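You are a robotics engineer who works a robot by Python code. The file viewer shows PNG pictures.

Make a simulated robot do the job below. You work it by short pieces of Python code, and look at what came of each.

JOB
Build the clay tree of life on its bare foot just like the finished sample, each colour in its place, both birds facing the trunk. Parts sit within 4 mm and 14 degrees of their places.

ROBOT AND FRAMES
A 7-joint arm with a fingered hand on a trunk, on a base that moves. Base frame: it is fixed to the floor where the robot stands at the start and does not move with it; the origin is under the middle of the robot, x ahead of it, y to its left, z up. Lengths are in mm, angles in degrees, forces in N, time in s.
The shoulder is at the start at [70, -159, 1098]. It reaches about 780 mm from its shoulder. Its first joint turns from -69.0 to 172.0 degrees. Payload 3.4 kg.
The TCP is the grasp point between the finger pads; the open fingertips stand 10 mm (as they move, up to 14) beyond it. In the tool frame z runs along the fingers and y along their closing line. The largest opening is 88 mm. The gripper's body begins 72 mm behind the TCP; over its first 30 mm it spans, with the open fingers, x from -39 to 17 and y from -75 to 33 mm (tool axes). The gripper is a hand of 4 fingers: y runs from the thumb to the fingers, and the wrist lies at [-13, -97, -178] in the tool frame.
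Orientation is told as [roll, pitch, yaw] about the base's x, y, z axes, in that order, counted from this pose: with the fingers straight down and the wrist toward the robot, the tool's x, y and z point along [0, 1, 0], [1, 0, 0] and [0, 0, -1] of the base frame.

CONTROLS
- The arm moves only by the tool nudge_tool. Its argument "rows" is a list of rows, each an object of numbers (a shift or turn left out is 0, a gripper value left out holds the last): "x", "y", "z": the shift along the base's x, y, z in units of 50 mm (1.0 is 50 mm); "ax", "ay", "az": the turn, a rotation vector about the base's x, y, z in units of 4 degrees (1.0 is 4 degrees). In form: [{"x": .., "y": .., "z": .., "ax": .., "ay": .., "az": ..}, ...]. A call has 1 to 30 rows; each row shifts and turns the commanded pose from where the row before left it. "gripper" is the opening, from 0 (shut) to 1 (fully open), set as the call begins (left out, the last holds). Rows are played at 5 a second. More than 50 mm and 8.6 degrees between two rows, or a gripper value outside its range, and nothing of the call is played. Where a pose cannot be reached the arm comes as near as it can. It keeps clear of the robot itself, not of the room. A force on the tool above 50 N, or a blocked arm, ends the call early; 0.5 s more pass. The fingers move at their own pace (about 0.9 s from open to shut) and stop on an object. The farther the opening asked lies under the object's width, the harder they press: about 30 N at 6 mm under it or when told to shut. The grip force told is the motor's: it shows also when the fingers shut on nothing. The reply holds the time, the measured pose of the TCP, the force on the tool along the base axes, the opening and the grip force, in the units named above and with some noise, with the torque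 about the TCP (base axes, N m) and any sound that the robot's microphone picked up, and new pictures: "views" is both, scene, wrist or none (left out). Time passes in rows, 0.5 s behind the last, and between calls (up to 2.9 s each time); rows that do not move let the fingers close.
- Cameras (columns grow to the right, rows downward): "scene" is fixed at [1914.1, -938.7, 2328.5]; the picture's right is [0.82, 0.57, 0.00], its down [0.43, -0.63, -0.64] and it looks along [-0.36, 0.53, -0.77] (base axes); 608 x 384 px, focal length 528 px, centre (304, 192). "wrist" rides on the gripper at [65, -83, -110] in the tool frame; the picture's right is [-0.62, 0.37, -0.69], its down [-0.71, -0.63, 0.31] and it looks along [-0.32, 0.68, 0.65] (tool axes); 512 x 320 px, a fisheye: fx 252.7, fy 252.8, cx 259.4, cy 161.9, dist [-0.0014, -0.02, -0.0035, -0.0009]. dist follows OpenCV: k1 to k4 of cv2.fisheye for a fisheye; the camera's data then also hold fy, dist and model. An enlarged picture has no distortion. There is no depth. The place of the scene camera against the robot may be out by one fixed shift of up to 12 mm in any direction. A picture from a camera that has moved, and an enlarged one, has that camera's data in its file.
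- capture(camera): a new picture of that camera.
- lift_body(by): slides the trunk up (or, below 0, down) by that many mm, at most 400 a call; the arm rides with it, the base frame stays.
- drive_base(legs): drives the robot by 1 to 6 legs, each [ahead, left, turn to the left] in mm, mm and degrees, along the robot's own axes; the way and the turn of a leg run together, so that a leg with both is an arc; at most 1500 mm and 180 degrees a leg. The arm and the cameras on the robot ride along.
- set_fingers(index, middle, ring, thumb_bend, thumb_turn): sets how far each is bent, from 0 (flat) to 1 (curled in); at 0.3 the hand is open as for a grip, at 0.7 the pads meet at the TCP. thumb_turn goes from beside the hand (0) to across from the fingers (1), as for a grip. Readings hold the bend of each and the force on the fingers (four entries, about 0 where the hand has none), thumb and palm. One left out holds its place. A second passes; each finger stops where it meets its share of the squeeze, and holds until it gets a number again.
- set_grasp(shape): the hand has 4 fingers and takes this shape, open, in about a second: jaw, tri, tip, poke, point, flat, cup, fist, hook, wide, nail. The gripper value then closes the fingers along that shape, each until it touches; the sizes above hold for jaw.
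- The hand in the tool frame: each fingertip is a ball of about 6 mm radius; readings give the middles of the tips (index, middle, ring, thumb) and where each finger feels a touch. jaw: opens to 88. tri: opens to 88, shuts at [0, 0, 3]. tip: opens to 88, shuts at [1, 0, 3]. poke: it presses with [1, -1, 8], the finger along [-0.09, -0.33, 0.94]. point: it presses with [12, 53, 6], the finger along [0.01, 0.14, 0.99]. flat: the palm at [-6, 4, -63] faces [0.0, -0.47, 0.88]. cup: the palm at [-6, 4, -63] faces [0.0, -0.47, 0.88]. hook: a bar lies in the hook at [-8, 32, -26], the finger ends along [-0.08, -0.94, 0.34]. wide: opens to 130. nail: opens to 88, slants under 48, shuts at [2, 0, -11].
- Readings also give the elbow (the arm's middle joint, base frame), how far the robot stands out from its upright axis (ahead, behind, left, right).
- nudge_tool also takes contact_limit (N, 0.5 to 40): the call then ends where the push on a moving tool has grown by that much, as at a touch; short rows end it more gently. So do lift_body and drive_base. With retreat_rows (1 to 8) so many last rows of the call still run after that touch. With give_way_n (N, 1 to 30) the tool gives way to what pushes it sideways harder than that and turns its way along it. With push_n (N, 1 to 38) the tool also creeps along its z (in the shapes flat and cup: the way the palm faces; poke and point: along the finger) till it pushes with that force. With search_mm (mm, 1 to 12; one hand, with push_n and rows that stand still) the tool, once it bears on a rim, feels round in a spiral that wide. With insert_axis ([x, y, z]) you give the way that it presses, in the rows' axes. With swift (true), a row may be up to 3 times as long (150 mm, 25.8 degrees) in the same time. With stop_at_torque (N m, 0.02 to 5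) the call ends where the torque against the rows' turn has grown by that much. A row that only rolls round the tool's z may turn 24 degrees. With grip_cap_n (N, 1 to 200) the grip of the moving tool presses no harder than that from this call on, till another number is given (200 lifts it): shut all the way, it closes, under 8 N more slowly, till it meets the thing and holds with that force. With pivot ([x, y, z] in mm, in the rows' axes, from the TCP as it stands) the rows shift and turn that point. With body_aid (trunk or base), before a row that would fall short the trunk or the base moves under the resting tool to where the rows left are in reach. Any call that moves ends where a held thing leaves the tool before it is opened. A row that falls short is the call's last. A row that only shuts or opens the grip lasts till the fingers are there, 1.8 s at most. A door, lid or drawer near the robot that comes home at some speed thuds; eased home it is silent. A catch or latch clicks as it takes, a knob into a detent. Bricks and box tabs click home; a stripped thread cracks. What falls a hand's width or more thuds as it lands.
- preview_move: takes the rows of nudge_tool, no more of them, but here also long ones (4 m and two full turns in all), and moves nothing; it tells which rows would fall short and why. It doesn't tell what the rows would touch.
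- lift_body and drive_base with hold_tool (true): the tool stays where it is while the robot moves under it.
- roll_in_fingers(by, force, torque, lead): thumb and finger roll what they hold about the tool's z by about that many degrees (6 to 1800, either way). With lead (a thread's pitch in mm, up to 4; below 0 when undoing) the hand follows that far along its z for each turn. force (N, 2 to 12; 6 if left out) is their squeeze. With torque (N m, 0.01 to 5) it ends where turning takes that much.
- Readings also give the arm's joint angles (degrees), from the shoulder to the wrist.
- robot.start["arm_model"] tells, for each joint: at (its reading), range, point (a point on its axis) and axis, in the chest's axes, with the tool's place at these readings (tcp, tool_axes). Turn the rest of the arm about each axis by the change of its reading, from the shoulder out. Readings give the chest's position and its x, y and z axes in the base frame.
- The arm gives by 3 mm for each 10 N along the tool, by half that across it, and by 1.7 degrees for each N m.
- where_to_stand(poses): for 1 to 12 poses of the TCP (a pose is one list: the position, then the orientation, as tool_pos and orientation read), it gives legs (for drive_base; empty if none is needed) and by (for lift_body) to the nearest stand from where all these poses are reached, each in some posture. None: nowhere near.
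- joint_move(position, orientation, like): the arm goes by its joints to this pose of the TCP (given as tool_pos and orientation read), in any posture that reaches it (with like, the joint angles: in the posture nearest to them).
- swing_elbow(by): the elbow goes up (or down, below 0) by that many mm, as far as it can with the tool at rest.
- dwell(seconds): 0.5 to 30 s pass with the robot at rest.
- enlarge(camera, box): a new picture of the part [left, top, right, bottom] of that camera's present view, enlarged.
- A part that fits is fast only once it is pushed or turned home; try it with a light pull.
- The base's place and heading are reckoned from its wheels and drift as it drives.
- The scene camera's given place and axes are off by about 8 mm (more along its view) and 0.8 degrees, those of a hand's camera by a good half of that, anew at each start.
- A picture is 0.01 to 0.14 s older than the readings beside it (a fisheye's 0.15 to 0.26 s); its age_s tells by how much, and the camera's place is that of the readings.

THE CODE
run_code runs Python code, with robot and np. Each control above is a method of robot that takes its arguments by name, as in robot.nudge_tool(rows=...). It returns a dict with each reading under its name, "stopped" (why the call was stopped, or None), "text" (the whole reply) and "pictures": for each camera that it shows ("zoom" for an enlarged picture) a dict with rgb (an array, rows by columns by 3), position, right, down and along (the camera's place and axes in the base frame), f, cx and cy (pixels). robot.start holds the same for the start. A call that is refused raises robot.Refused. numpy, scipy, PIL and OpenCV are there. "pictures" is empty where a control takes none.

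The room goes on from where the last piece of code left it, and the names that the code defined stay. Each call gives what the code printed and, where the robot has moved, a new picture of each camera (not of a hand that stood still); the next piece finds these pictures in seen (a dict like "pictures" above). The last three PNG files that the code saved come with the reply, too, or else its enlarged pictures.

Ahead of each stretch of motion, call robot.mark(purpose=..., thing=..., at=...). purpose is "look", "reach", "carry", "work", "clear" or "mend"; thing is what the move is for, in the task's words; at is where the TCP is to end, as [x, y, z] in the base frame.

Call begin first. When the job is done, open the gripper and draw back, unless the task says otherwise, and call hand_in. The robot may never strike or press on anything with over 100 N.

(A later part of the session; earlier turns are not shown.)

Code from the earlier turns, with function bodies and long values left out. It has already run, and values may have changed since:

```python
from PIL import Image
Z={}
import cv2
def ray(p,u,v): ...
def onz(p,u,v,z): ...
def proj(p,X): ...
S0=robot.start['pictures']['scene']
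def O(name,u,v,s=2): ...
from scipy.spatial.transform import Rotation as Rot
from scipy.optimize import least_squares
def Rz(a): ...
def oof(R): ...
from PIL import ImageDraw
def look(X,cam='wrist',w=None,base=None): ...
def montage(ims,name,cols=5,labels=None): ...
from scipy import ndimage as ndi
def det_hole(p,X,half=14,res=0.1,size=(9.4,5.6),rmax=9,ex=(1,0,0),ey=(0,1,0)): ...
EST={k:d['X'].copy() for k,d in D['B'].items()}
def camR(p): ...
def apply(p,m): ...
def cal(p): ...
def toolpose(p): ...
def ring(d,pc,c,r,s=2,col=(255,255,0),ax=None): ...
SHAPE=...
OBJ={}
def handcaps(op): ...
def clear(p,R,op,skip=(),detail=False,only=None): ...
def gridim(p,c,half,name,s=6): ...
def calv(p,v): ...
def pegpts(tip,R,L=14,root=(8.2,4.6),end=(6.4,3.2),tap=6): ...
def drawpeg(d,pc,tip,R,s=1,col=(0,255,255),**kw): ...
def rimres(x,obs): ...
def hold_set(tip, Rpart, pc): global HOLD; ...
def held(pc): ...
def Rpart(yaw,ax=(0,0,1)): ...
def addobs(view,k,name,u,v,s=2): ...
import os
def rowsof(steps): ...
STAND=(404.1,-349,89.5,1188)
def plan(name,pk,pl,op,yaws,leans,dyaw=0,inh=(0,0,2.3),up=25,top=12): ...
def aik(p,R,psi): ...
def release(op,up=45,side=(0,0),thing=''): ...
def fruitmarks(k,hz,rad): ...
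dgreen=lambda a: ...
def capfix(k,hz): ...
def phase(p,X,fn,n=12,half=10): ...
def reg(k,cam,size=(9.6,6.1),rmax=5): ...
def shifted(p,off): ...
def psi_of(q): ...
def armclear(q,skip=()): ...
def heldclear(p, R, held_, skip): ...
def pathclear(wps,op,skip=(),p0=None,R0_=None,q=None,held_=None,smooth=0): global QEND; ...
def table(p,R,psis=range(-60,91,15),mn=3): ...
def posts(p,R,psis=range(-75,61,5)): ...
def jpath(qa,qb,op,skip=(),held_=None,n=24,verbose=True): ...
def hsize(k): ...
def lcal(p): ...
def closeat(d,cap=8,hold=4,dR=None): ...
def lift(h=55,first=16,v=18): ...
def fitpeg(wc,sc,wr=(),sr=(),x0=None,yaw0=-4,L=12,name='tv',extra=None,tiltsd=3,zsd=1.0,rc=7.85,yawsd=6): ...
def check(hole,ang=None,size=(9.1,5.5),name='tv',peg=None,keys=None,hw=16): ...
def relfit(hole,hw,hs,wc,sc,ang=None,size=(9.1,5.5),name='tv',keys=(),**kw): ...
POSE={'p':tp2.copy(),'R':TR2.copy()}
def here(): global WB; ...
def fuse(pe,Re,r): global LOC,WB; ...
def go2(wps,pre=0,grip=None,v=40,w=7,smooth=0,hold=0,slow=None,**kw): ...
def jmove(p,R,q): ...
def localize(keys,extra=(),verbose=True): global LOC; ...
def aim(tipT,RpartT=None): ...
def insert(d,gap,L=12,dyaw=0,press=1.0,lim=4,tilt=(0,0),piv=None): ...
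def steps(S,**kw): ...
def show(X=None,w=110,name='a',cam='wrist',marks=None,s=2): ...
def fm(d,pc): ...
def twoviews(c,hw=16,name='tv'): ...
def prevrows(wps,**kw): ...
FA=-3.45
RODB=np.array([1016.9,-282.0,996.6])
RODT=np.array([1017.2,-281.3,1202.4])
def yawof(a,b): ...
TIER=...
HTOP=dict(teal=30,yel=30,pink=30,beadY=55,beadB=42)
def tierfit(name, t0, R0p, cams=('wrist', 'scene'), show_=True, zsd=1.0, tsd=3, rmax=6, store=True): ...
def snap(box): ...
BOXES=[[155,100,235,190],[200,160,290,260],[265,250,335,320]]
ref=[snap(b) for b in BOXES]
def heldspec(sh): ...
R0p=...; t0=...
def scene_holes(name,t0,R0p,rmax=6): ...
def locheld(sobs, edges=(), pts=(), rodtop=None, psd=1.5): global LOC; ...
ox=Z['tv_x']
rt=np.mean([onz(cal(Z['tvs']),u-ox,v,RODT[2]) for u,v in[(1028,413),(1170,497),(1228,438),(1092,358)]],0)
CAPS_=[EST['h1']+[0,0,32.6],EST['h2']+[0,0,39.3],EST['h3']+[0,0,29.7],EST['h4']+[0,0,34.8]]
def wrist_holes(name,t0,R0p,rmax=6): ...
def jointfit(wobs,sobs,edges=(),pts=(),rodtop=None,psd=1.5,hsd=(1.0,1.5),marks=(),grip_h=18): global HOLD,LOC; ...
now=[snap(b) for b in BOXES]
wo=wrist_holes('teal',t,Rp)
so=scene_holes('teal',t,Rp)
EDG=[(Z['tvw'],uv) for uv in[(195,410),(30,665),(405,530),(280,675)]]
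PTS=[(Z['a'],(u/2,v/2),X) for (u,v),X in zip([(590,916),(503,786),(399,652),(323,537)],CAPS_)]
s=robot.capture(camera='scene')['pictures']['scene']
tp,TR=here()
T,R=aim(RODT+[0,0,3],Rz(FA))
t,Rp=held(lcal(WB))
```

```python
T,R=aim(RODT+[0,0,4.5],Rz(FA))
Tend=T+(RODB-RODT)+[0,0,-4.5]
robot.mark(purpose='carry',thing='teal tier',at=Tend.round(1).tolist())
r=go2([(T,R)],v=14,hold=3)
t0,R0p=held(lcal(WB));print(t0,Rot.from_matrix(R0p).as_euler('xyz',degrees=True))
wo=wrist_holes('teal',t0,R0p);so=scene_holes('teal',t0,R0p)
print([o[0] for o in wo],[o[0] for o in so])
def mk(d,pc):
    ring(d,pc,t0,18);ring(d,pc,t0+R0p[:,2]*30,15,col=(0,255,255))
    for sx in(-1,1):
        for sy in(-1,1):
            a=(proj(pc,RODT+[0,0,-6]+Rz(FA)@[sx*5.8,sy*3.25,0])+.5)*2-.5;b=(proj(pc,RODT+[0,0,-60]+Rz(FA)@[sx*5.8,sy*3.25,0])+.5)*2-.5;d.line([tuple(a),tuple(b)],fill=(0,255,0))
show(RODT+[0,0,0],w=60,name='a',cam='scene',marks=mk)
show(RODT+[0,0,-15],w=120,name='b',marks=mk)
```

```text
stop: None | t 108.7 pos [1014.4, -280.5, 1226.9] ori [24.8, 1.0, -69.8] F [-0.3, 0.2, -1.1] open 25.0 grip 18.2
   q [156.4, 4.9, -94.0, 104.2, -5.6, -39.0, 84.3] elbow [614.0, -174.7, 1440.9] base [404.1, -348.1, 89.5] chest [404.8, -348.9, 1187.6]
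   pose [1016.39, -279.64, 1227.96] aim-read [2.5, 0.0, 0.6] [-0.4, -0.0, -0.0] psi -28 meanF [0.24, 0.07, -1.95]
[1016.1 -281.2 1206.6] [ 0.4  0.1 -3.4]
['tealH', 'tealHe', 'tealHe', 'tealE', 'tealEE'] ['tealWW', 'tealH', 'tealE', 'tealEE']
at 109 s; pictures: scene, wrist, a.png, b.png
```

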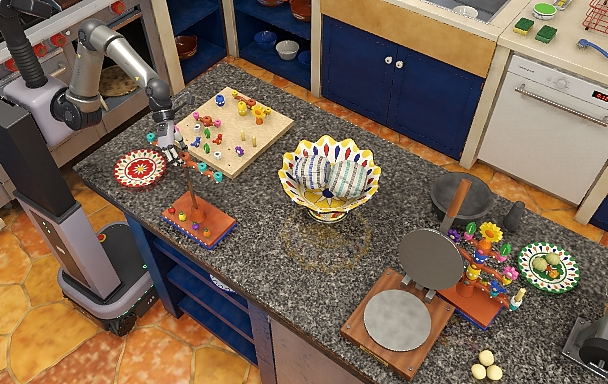

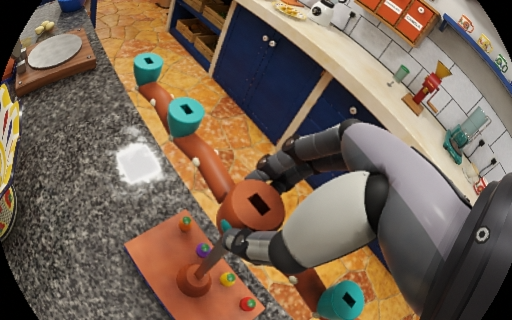

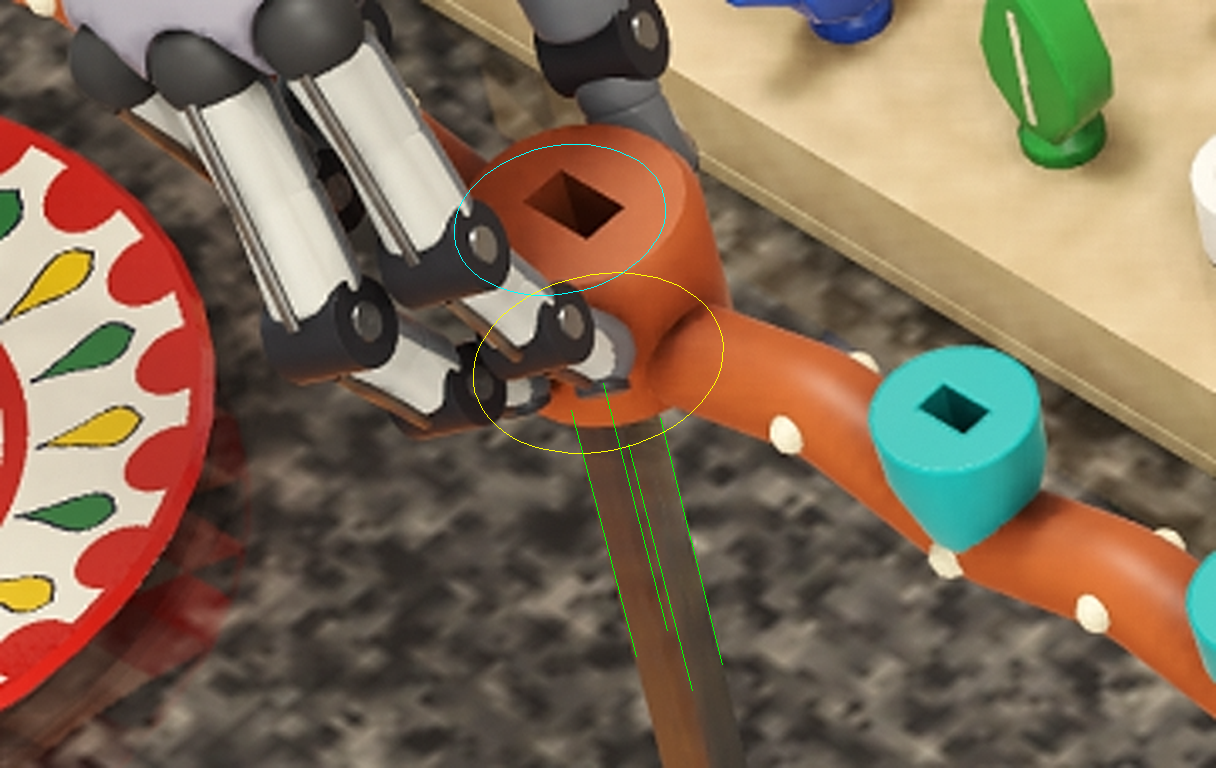

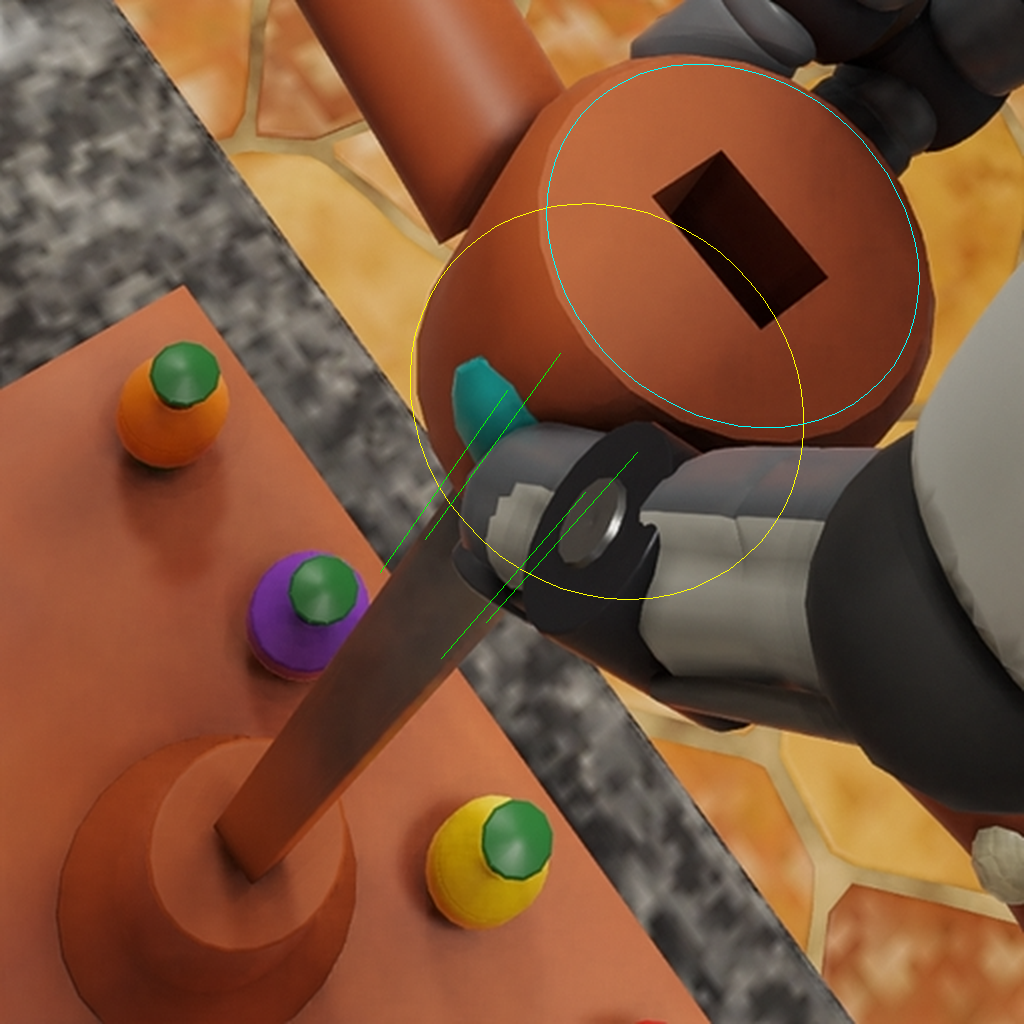

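```python
pb=Z['b']
im=Image.fromarray(pb['rgb']).resize((1024,1024),Image.LANCZOS).crop((200,480,540,900)).resize((850,1050),Image.LANCZOS)
a=np.array(im).astype(float);Image.fromarray((255*(a/np.percentile(a,99.5)).clip(0,1)**0.8).astype(np.uint8)).save('c.png')
```

```text
at 109 s; pictures: c.png
```

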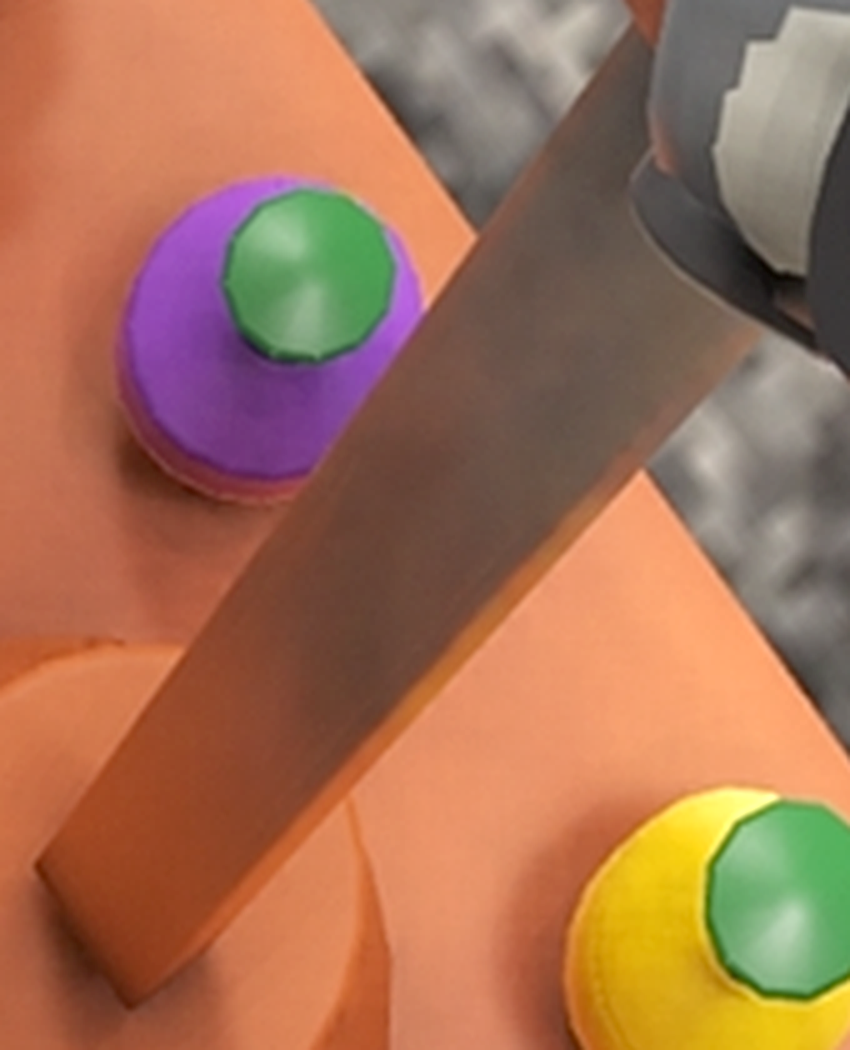

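```python
cv=lambda x,y:O('b',200+(x+.5)/2.5-.5,480+(y+.5)/2.5-.5)[1:]
edges=[(pb,cv(*e)) for e in[(634,25),(478,237),(187,649),(764,328),(640,470),(351,792)]]
pts=[(pb,cv(39,865),RODB+Rz(FA)@[5.8,3.25,0]),(pb,cv(132,1008),RODB+Rz(FA)@[-5.8,3.25,0])]
sv=(dict(HOLD),POSE['p'].copy(),POSE['R'].copy(),LOC.copy())
t0,R0p=jointfit(wo,so,edges,pts)
def mk(d,pc):
    ring(d,pc,t0,17);ring(d,pc,t0+R0p[:,2]*30,16,col=(0,255,255))
    for sx in(-1,1):
        for sy in(-1,1):
            a=(proj(pc,RODT+[0,0,-6]+Rz(FA)@[sx*5.8,sy*3.25,0])+.5)*2-.5;b=(proj(pc,RODT+[0,0,-60]+Rz(FA)@[sx*5.8,sy*3.25,0])+.5)*2-.5;d.line([tuple(a),tuple(b)],fill=(0,255,0))
show(RODT+[0,0,0],w=60,name='a',cam='scene',marks=mk)
show(RODT+[0,0,-15],w=120,name='b2',marks=mk)
```

```text
joint ['tealH', 'tealHe', 'tealHe', 'tealE', 'tealEE'] ['tealWW', 'tealH', 'tealE', 'tealEE'] shift [0.52, 2.45, 0.46] rot [-0.0, -0.0, -0.06] in hand [-0.22, 0.22, 0.36, -0.04, -0.27, 0.42] 
  res [-0.0, 0.0, -0.0, 0.2, 0.0, -0.0, -0.2, -0.0, -0.0, -0.1, -0.0, -0.0, 0.0, 0.0, 0.0, 0.0, 0.0, -0.0, -0.1, -0.4, -0.1, -0.2, 0.0, 0.1, 0.0, -0.1, -0.1, -0.4, 0.5, 0.5, -0.3, 0.3, 0.4, 0.1, 0.1, -0.0, -0.1, 0.1, -0.0]
  part [1016.46, -278.49, 1207.42] [0.39, -0.16, -2.99] rodtop-part [0.74, -2.81, -5.02]
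at 109 s; pictures: a.png, b2.png
```

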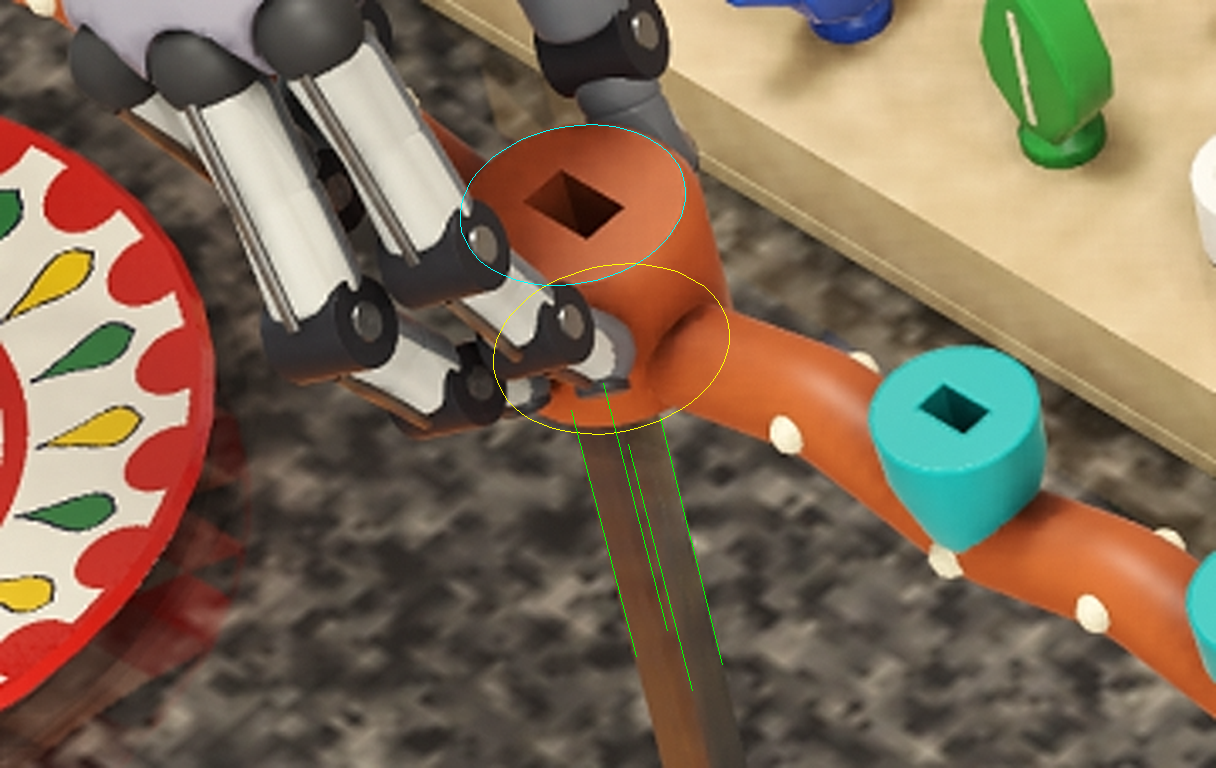

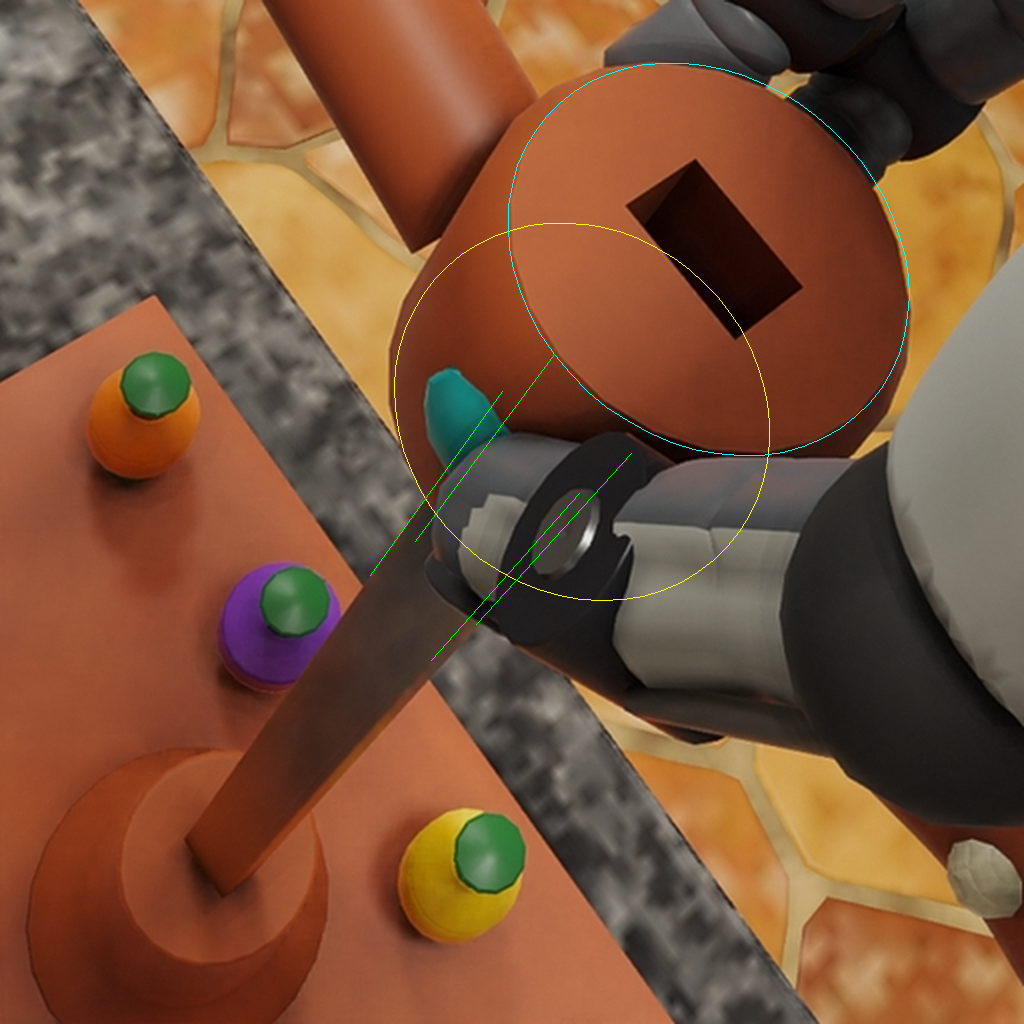

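```python
def rodedges(zs,p=None,half=3.0,name='re',w=130):
    # silhouette edges of the rod in a wrist zoom, at heights zs
    here();zs=np.array(zs,float);ax=(RODT-RODB)/(RODT[2]-RODB[2]);at=lambda z:RODB+ax*(z-RODB[2])
    if p is None:p=look(at(zs.max()*0.65+zs.min()*0.35),w=w,base=lcal(WB))
    pc=lcal(p);cor=np.array([Rz(FA)@[sx*5.8,sy*3.25,0] for sx in(-1,1) for sy in(-1,1)]);v=at(zs.mean())-pc['position'];n=np.cross(v,ax);n/=np.linalg.norm(n)
    rgb=cv2.GaussianBlur(p['rgb'].astype(np.float32),(0,0),0.8);out=[];s=np.arange(-half,half,0.05);prof={}
    for side in(-1,1):
        c=cor[(side*cor@n).argmax()];G=[]
        for z in zs:
            X=at(z)+c+s[:,None,None]*n+np.linspace(-2.5,2.5,11)[None,:,None]*ax;uv=proj(pc,X).astype(np.float32)
            a=cv2.remap(rgb,uv[...,0],uv[...,1],cv2.INTER_LINEAR);g=np.linalg.norm(np.gradient(a,axis=0),axis=2).mean(1);G.append(g/(g.max()+1e-6))
        prof[side]=(c,np.array(G))
    tot=ndi.gaussian_filter1d(prof[-1][1].sum(0)+prof[1][1].sum(0),3);s0=s[tot.argmax()]
    im_=Image.fromarray(p['rgb']).resize((p['rgb'].shape[1]*2,p['rgb'].shape[0]*2),Image.LANCZOS);d=ImageDraw.Draw(im_);log=[]
    for side in(-1,1):
        c,G=prof[side];ee=[]
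        for z,g in zip(zs,G):
            k=np.where(np.abs(s-s0)<0.7,g,0).argmax()
            if g[k]>0.6 and abs(s[k]-s0)<0.64:
                uv=proj(pc,at(z)+c+s[k]*n);ee.append((p,tuple(uv)));log.append((side,int(z),round(float(s[k]),2)));u,v_=(uv+.5)*2-.5;d.ellipse([u-3,v_-3,u+3,v_+3],outline=(0,255,255))
        out+=ee[::max(1,len(ee)//3)]
    im_.save(name+'.png');Z[name]=p;print('  rod edges',round(s0,2),log);return out
e=rodedges(np.arange(1060,1170,12))
```

```text
rod edges -0.05 [(-1, 1060, -0.1), (-1, 1072, -0.1), (-1, 1084, -0.05), (-1, 1096, -0.55), (-1, 1108, -0.1), (-1, 1120, -0.1), (-1, 1132, -0.15), (-1, 1144, -0.2), (-1, 1156, -0.1), (-1, 1168, -0.1), (1, 1060, -0.05), (1, 1072, -0.05), (1, 1084, -0.0), (1, 1096, 0.05), (1, 1108, -0.0), (1, 1120, -0.0), (1, 1132, -0.0), (1, 1144, 0.1)]
at 109 s; pictures: re.png
```

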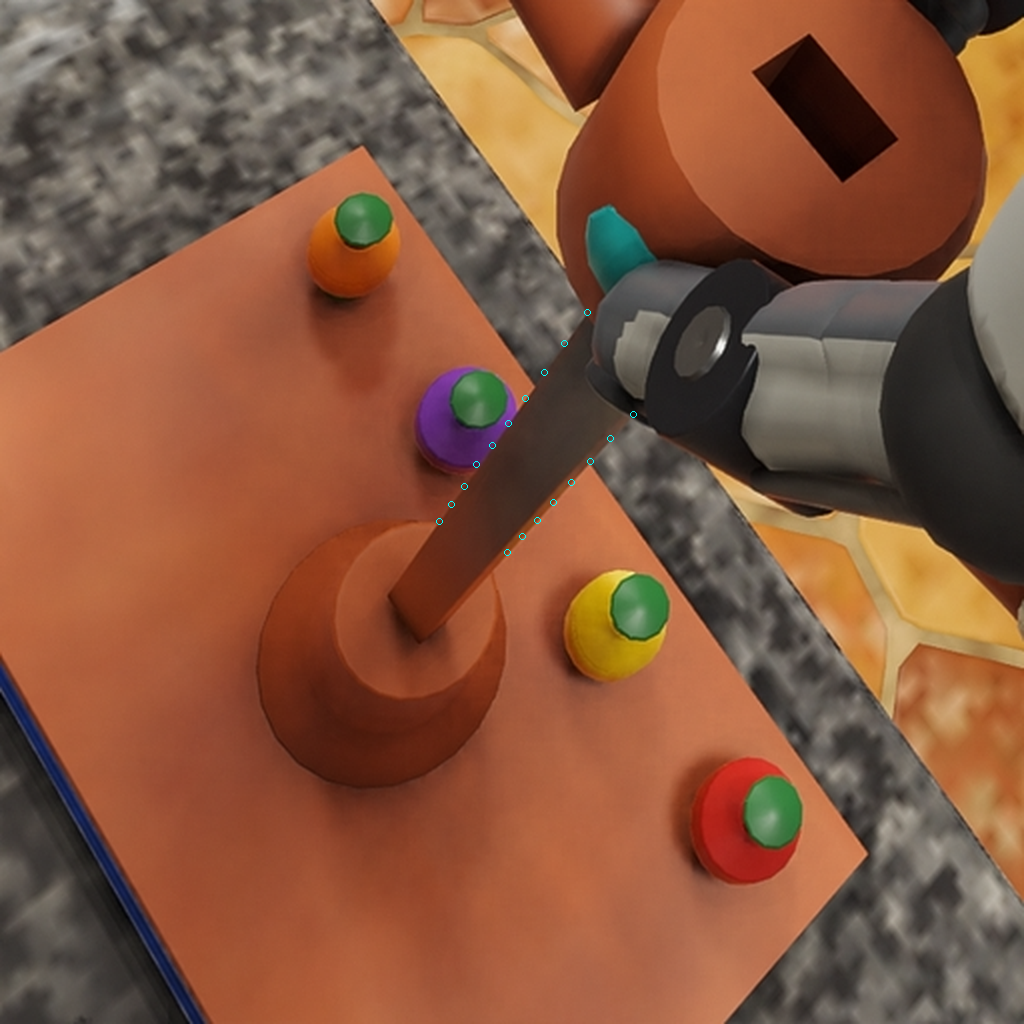

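```python
def refit(name,zs=np.arange(1060,1170,12),**kw):
    here();t0,R0p=held(lcal(WB));wo=wrist_holes(name,t0,R0p);so=scene_holes(name,t0,R0p);e=rodedges(zs)
    return jointfit(wo,so,e,**kw)
T,R=aim(RODT+[0,0,3],Rz(FA+0.1))
r=go2([(T,R)],v=6,hold=3)
t0,R0p=refit('teal');os.remove('re.png')
show(RODT+[0,0,0],w=60,name='a',cam='scene',marks=mk)
```

```text
stop: None | t 109.6 pos [1016.2, -283.7, 1224.1] ori [24.3, 0.4, -70.4] F [0.0, 0.6, -2.1] open 25.0 grip 17.7
   q [155.8, 5.5, -94.2, 104.1, -5.8, -39.0, 84.5] elbow [617.9, -168.9, 1442.1] base [404.1, -348.1, 89.5] chest [404.8, -348.9, 1187.6]
   pose [1016.97, -281.03, 1225.29] aim-read [1.7, 2.6, 2.4] [0.3, 0.1, 0.2] psi -29 meanF [0.05, -0.19, -2.22]
  rod edges 0.7 [(-1, 1060, 0.55), (-1, 1072, 0.6), (-1, 1084, 0.6), (-1, 1096, 0.7), (-1, 1108, 0.7), (-1, 1120, 0.65), (-1, 1132, 0.75), (-1, 1144, 0.85), (-1, 1156, 0.75), (-1, 1168, 0.9), (1, 1060, 0.55), (1, 1072, 0.6), (1, 1084, 0.6), (1, 1096, 0.7), (1, 1108, 0.75), (1, 1120, 0.8), (1, 1132, 0.85), (1, 1144, 0.85)]
  joint ['tealH', 'tealHe', 'tealHe', 'tealE', 'tealEE'] ['tealWW', 'tealH', 'tealE', 'tealEE'] shift [0.51, 1.15, 1.48] rot [0.16, -0.06, -0.17] in hand [-0.23, -0.6, -1.02, 0.43, -0.55, 1.86] 
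  res [0.0, 0.0, -0.0, -0.1, -0.2, 0.1, 0.2, 0.3, -0.0, 0.4, 0.6, 0.3, -0.5, -0.7, -0.6, -0.3, 0.3, 0.5, 0.0, -0.1, -0.1, 0.1, -0.2, -0.2, 0.3, -0.3, -0.4, 0.8, 0.2, 0.0, -0.5, -0.4, -0.2, 0.4, 0.9]
  part [1016.92, -281.91, 1204.77] [0.07, -0.66, -1.48] rodtop-part [0.28, 0.61, -2.37]
at 110 s; pictures: scene, wrist, a.png
```

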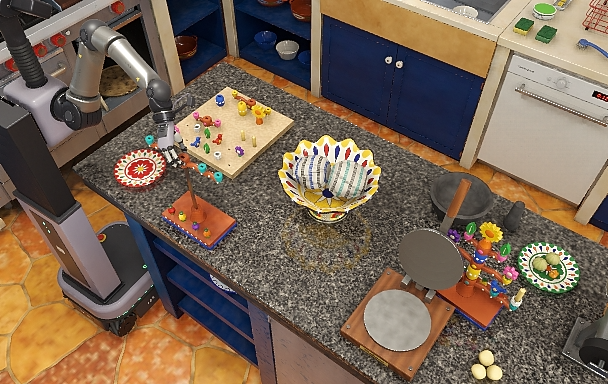

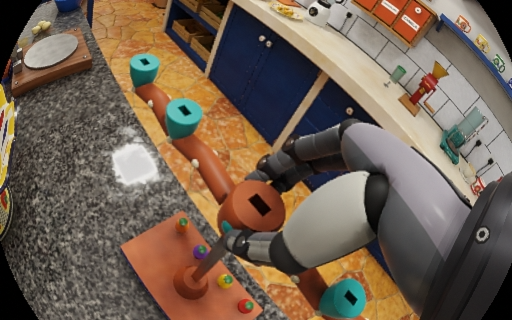

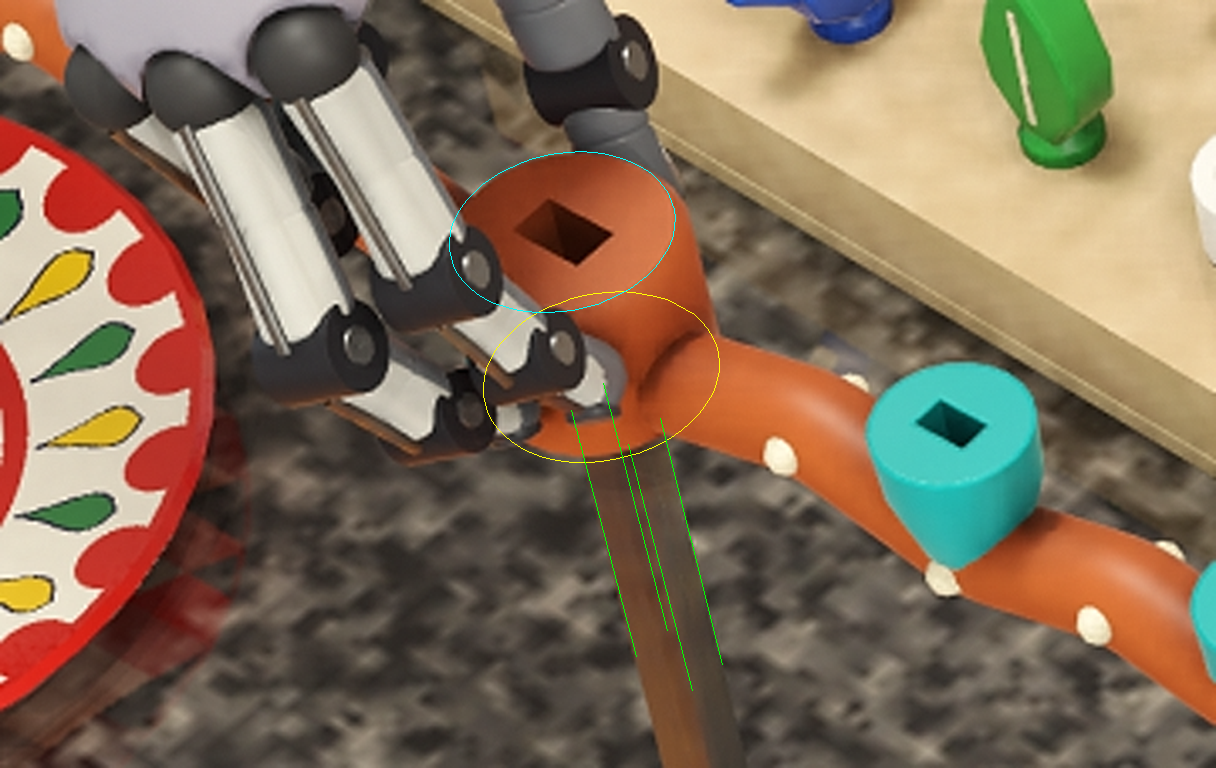

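```python
tp,TR=here();t,Rp=held(lcal(WB))
dR=Rz(FA)@Rp.T;rv=np.degrees(Rot.from_matrix(dR).as_rotvec());print(rv)
r=insert((RODT-t)[:2],2.4,L=32,dyaw=rv[2],press=0,lim=4,tilt=(0,rv[1]),piv=t-tp)
t0,R0p=refit('teal',zs=np.arange(1040,1140,12));os.remove('re.png')
show(t0+[0,0,15],w=60,name='a',cam='scene',marks=mk)
```

```text
[-0.   0.7 -2. ]
stop: None | t 113.5 pos [1016.6, -283.7, 1191.7] ori [23.7, 0.8, -71.8] F [0.8, -0.5, -2.1] open 25.4 grip 18.1
   q [153.1, 7.9, -92.9, 107.0, -4.3, -35.3, 86.9] elbow [629.6, -157.6, 1432.6] base [404.1, -348.1, 89.6] chest [404.9, -349.1, 1187.6]
   pose [1017.45, -280.53, 1192.06] aim-read [1.4, 2.7, 0.7] [-0.2, -0.1, -0.3] psi -30 meanF [-0.17, -0.88, -1.59]
   moved [-0.0, -0.7, -34.7] of [0.3, 0.6, -34.4]
  rod edges -0.05 [(-1, 1040, -0.2), (-1, 1052, -0.2), (-1, 1064, -0.15), (-1, 1076, -0.05), (-1, 1088, -0.0), (-1, 1100, -0.0), (-1, 1112, -0.0), (-1, 1124, -0.0), (-1, 1136, 0.1), (1, 1040, -0.15), (1, 1052, -0.05), (1, 1088, 0.05), (1, 1100, 0.15), (1, 1112, 0.15), (1, 1124, 0.45)]
  joint ['tealE', 'tealEE'] ['tealWW', 'tealH', 'tealE', 'tealEE'] shift [0.07, 0.74, 0.93] rot [0.0, 0.1, -0.06] in hand [0.32, 0.63, 0.6, -0.3, -0.28, -0.89] 
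  res [-0.2, 0.3, 0.0, 0.1, -0.2, -0.0, -0.3, -0.1, 0.2, 0.3, -0.3, -0.4, -0.2, 0.1, 0.2, 0.1, -0.1, -0.1, 0.6, 0.2, 0.3, -0.1, 0.4, 0.7]
  part [1017.0, -281.26, 1171.6] [-0.19, -0.09, -4.07] rodtop-part [0.2, -0.04, 30.8]
at 114 s; pictures: scene, wrist, a.png
```

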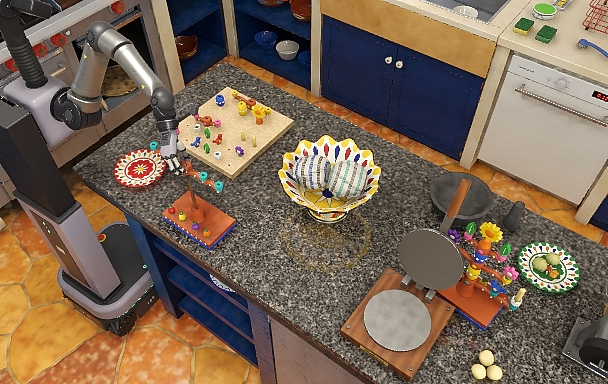

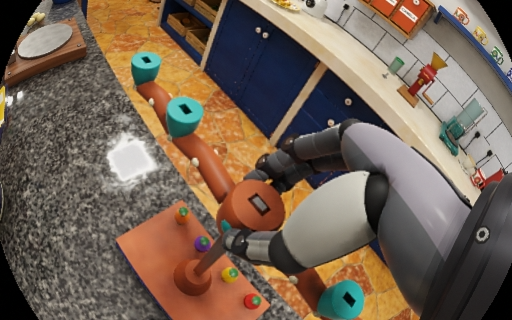

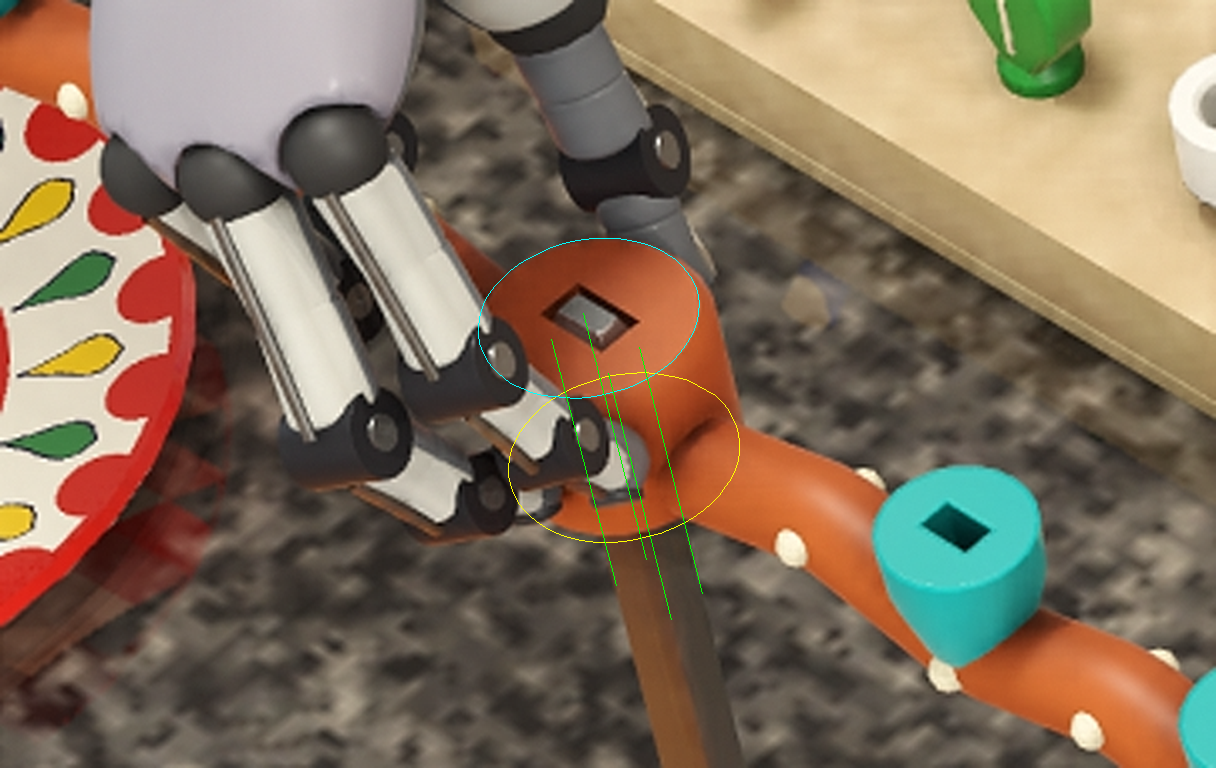

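```python
tp,TR=here();t,Rp=held(lcal(WB))
d=RODB-t+[0,-0.5,0]
print(d, [clear(tp+d*a,TR,30,['teal','tray'],detail=True) for a in(0.5,1)])
ok=prevrows([(tp+d,TR)],v=10)
if ok:
    r=go2([(tp+d*0.55,TR)],v=10,contact_limit=4,hold=0)
    print(r['wrist_force'],r.get('wrist_torque'))
    t0,R0p=held(lcal(WB));show(t0+[0,0,50],w=100,name='a',cam='scene',marks=mk)
```

```text
[  -0.1   -1.2 -175. ] [{'foot': np.float64(7.6), 'frY': np.float64(108.3), 'frP': np.float64(116.5), 'frO': np.float64(128.4)}, {'foot': np.float64(8.0), 'frY': np.float64(32.8), 'frP': np.float64(35.3), 'frR': np.float64(62.0)}]
19 rows: every row is in reach
stop: None | t 117.8 pos [1015.9, -282.7, 1095.7] ori [23.7, 0.8, -71.8] F [0.8, -0.6, -2.8] open 25.4 grip 18.2
   q [146.0, 15.7, -87.1, 115.0, -0.4, -19.5, 91.7] elbow [666.4, -134.2, 1406.1] base [404.1, -348.1, 89.5] chest [405.2, -348.9, 1187.6]
   pose [1016.87, -281.15, 1096.58] aim-read [1.3, 1.5, 0.4] [-0.1, 0.1, -0.0] psi -34 meanF None
[0.8, -0.6, -2.8] None
at 118 s; pictures: scene, wrist, a.png
```

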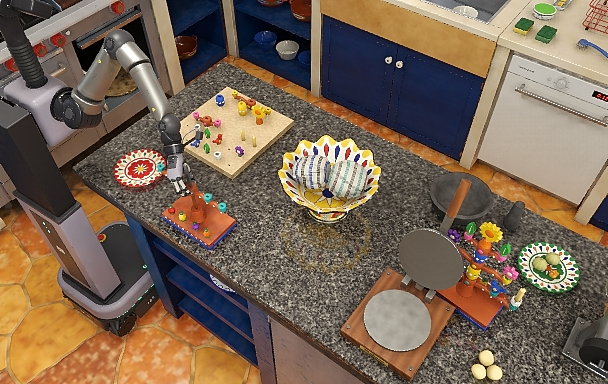

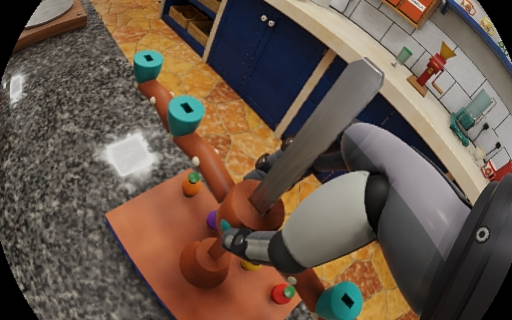

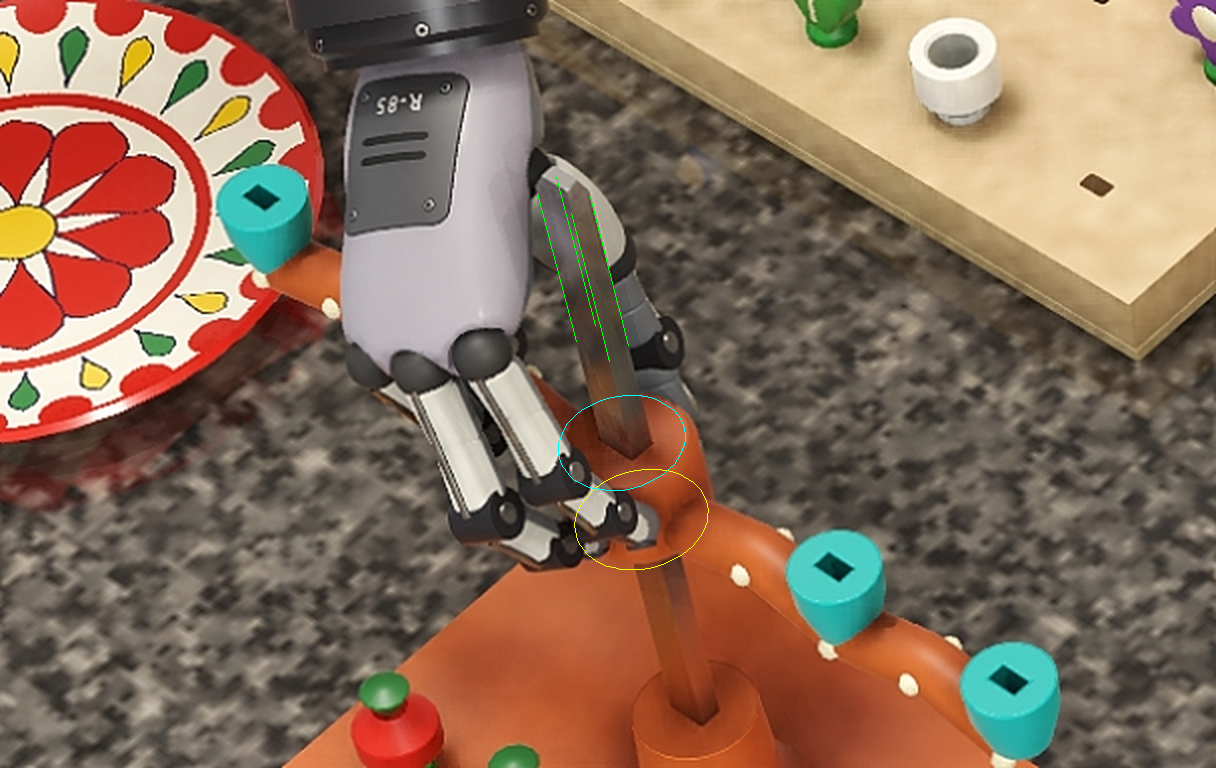

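```python
tp,TR=here();t,Rp=held(lcal(WB))
d=RODB-t;d[:2]=[0,-0.7];print(d,[clear(tp+d*a,TR,30,['teal','tray'],detail=True,only=['foot']) for a in(0,0.25,0.5,0.75,1)])
r=go2([(tp+d+[0,0,4],TR)],v=10,slow=([(tp+d+[0,0,-1.2],TR)],1.8),contact_limit=4,hold=2)
t0,R0p=held(lcal(WB));print(t0);show(t0+[0,0,20],w=100,name='a',cam='scene',marks=mk)
```

```text
[  0.   -0.7 -78.6] [{'foot': np.float64(8.6)}, {'foot': np.float64(8.7)}, {'foot': np.float64(8.8)}, {'foot': np.float64(8.9)}, {'foot': np.float64(9.0)}]
stop: None | t 122.2 pos [1016.1, -284.5, 1016.1] ori [23.7, 0.8, -71.8] F [1.2, 1.8, 0.2] open 25.3 grip 18.0
   q [137.7, 24.6, -79.5, 116.6, 3.9, -8.3, 95.6] elbow [703.5, -116.9, 1363.3] base [404.1, -348.1, 89.6] chest [405.2, -348.6, 1187.6]
   pose [1016.48, -282.33, 1016.55] aim-read [0.9, 1.1, 0.5] [-0.1, -0.0, -0.0] psi -37 meanF [1.92, 0.28, 0.03]
[1015.9 -283.8  995.2]
at 122 s; pictures: scene, wrist, a.png
```

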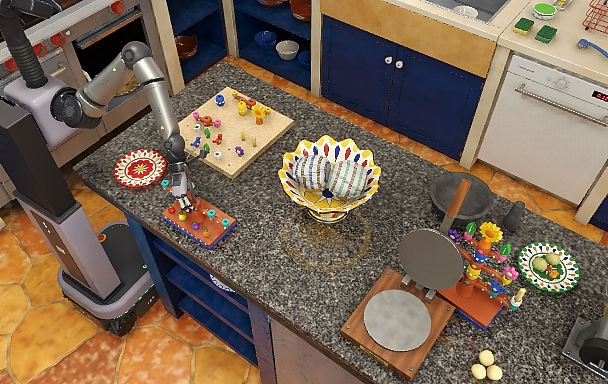

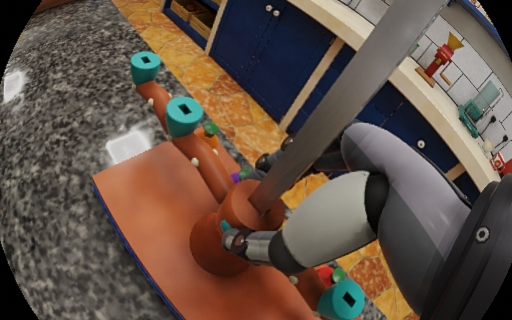

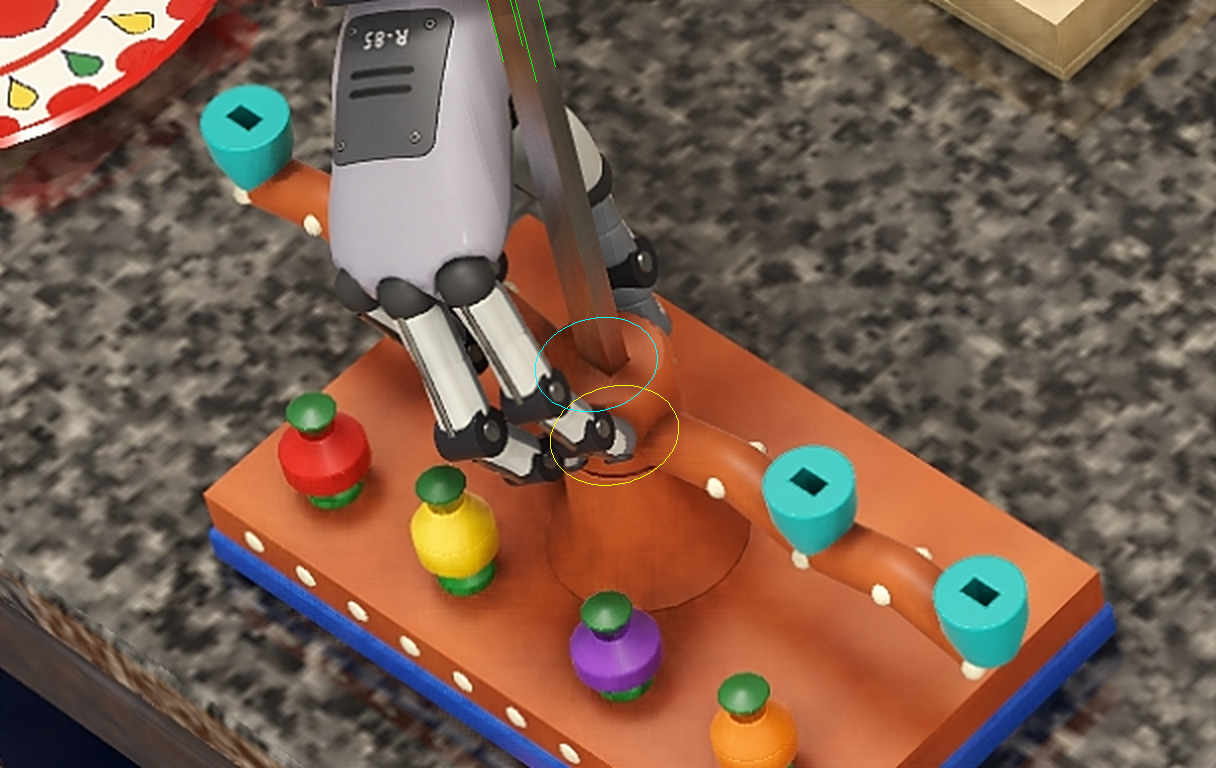

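```python
OBJ['teal']=('teal',RODB.copy(),FA)
for k,x in TIER['teal'].items(): EST[k]=RODB+Rz(FA)@[x,0,30 if x==0 else 34]
print(STAND)
sh=SHAPE['beadY'];print(sorted(set((round(z),round(float(np.hypot(x,y)),1)) for x,y,z in sh))[:60])
b=cal(S0);show(OBJ['beadY'][1]+[20,0,30],w=80,name='a',cam='scene')
pk=OBJ['beadY'][1]+[0,0,30];pl=RODB+[0,0,60]
plan('beadY',pk,pl,50,range(0,91,10),(22,27,32),dyaw=-102,up=150)
plan('beadY',pk,pl,50,range(-130,-59,10),(22,27,32),dyaw=78,up=150)
```

```text
(404.1, -349, 89.5, 1188)
[(0, 13.0), (2, 13.6), (4, 14.1), (6, 14.7), (8, 15.3), (10, 15.9), (12, 16.4), (14, 17.0), (16, 17.2), (18, 17.4), (20, 17.6), (22, 17.9), (24, 18.1), (26, 18.3), (28, 18.5), (30, 18.3), (32, 18.1), (34, 17.9), (36, 17.6), (38, 17.4), (40, 17.2), (42, 17.0), (44, 16.4), (46, 15.8), (48, 15.2), (50, 14.5), (52, 13.9), (54, 13.3), (55, 0.0), (55, 6.7), (55, 13.3)]
beadY [3.0, 0, 32, 3.0, 'sun', 19.7, 'foot', 37, 39]
beadY [8.0, -60, 22, 9.5, 'yel', 8.1, 'foot', 27, 20]
beadY [7.0, -60, 27, 9.5, 'yel', 14.7, 'foot', 32, 18]
beadY [5.9, -60, 32, 9.5, 'yel', 17.8, 'foot', 34, 15]
beadY [4.6, -70, 32, 4.6, 'yel', 18.1, 'foot', 20, 20]
beadY [4.6, -70, 27, 4.6, 'yel', 15.3, 'foot', 13, 21]
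beadY [-39.6, -70, 22, 4.6, 'yel', 8.7, 'foot', -99, 22]
beadY [-39.6, -120, 32, 3.1, 'yel', 17.6, 'foot', -99, 31]
beadY [-39.6, -120, 27, 3.5, 'yel', 15.5, 'foot', -99, 31]
beadY [-39.6, -120, 22, 3.9, 'yel', 8.5, 'foot', -99, 32]
beadY [-39.6, -130, 32, 7.1, 'yel', 17.9, 'foot', -99, 34]
beadY [-39.6, -130, 27, 7.8, 'yel', 14.8, 'foot', -99, 34]
beadY [-39.6, -130, 22, 8.4, 'yel', 8.0, 'foot', -99, 35]
at 122 s; pictures: a.png
```

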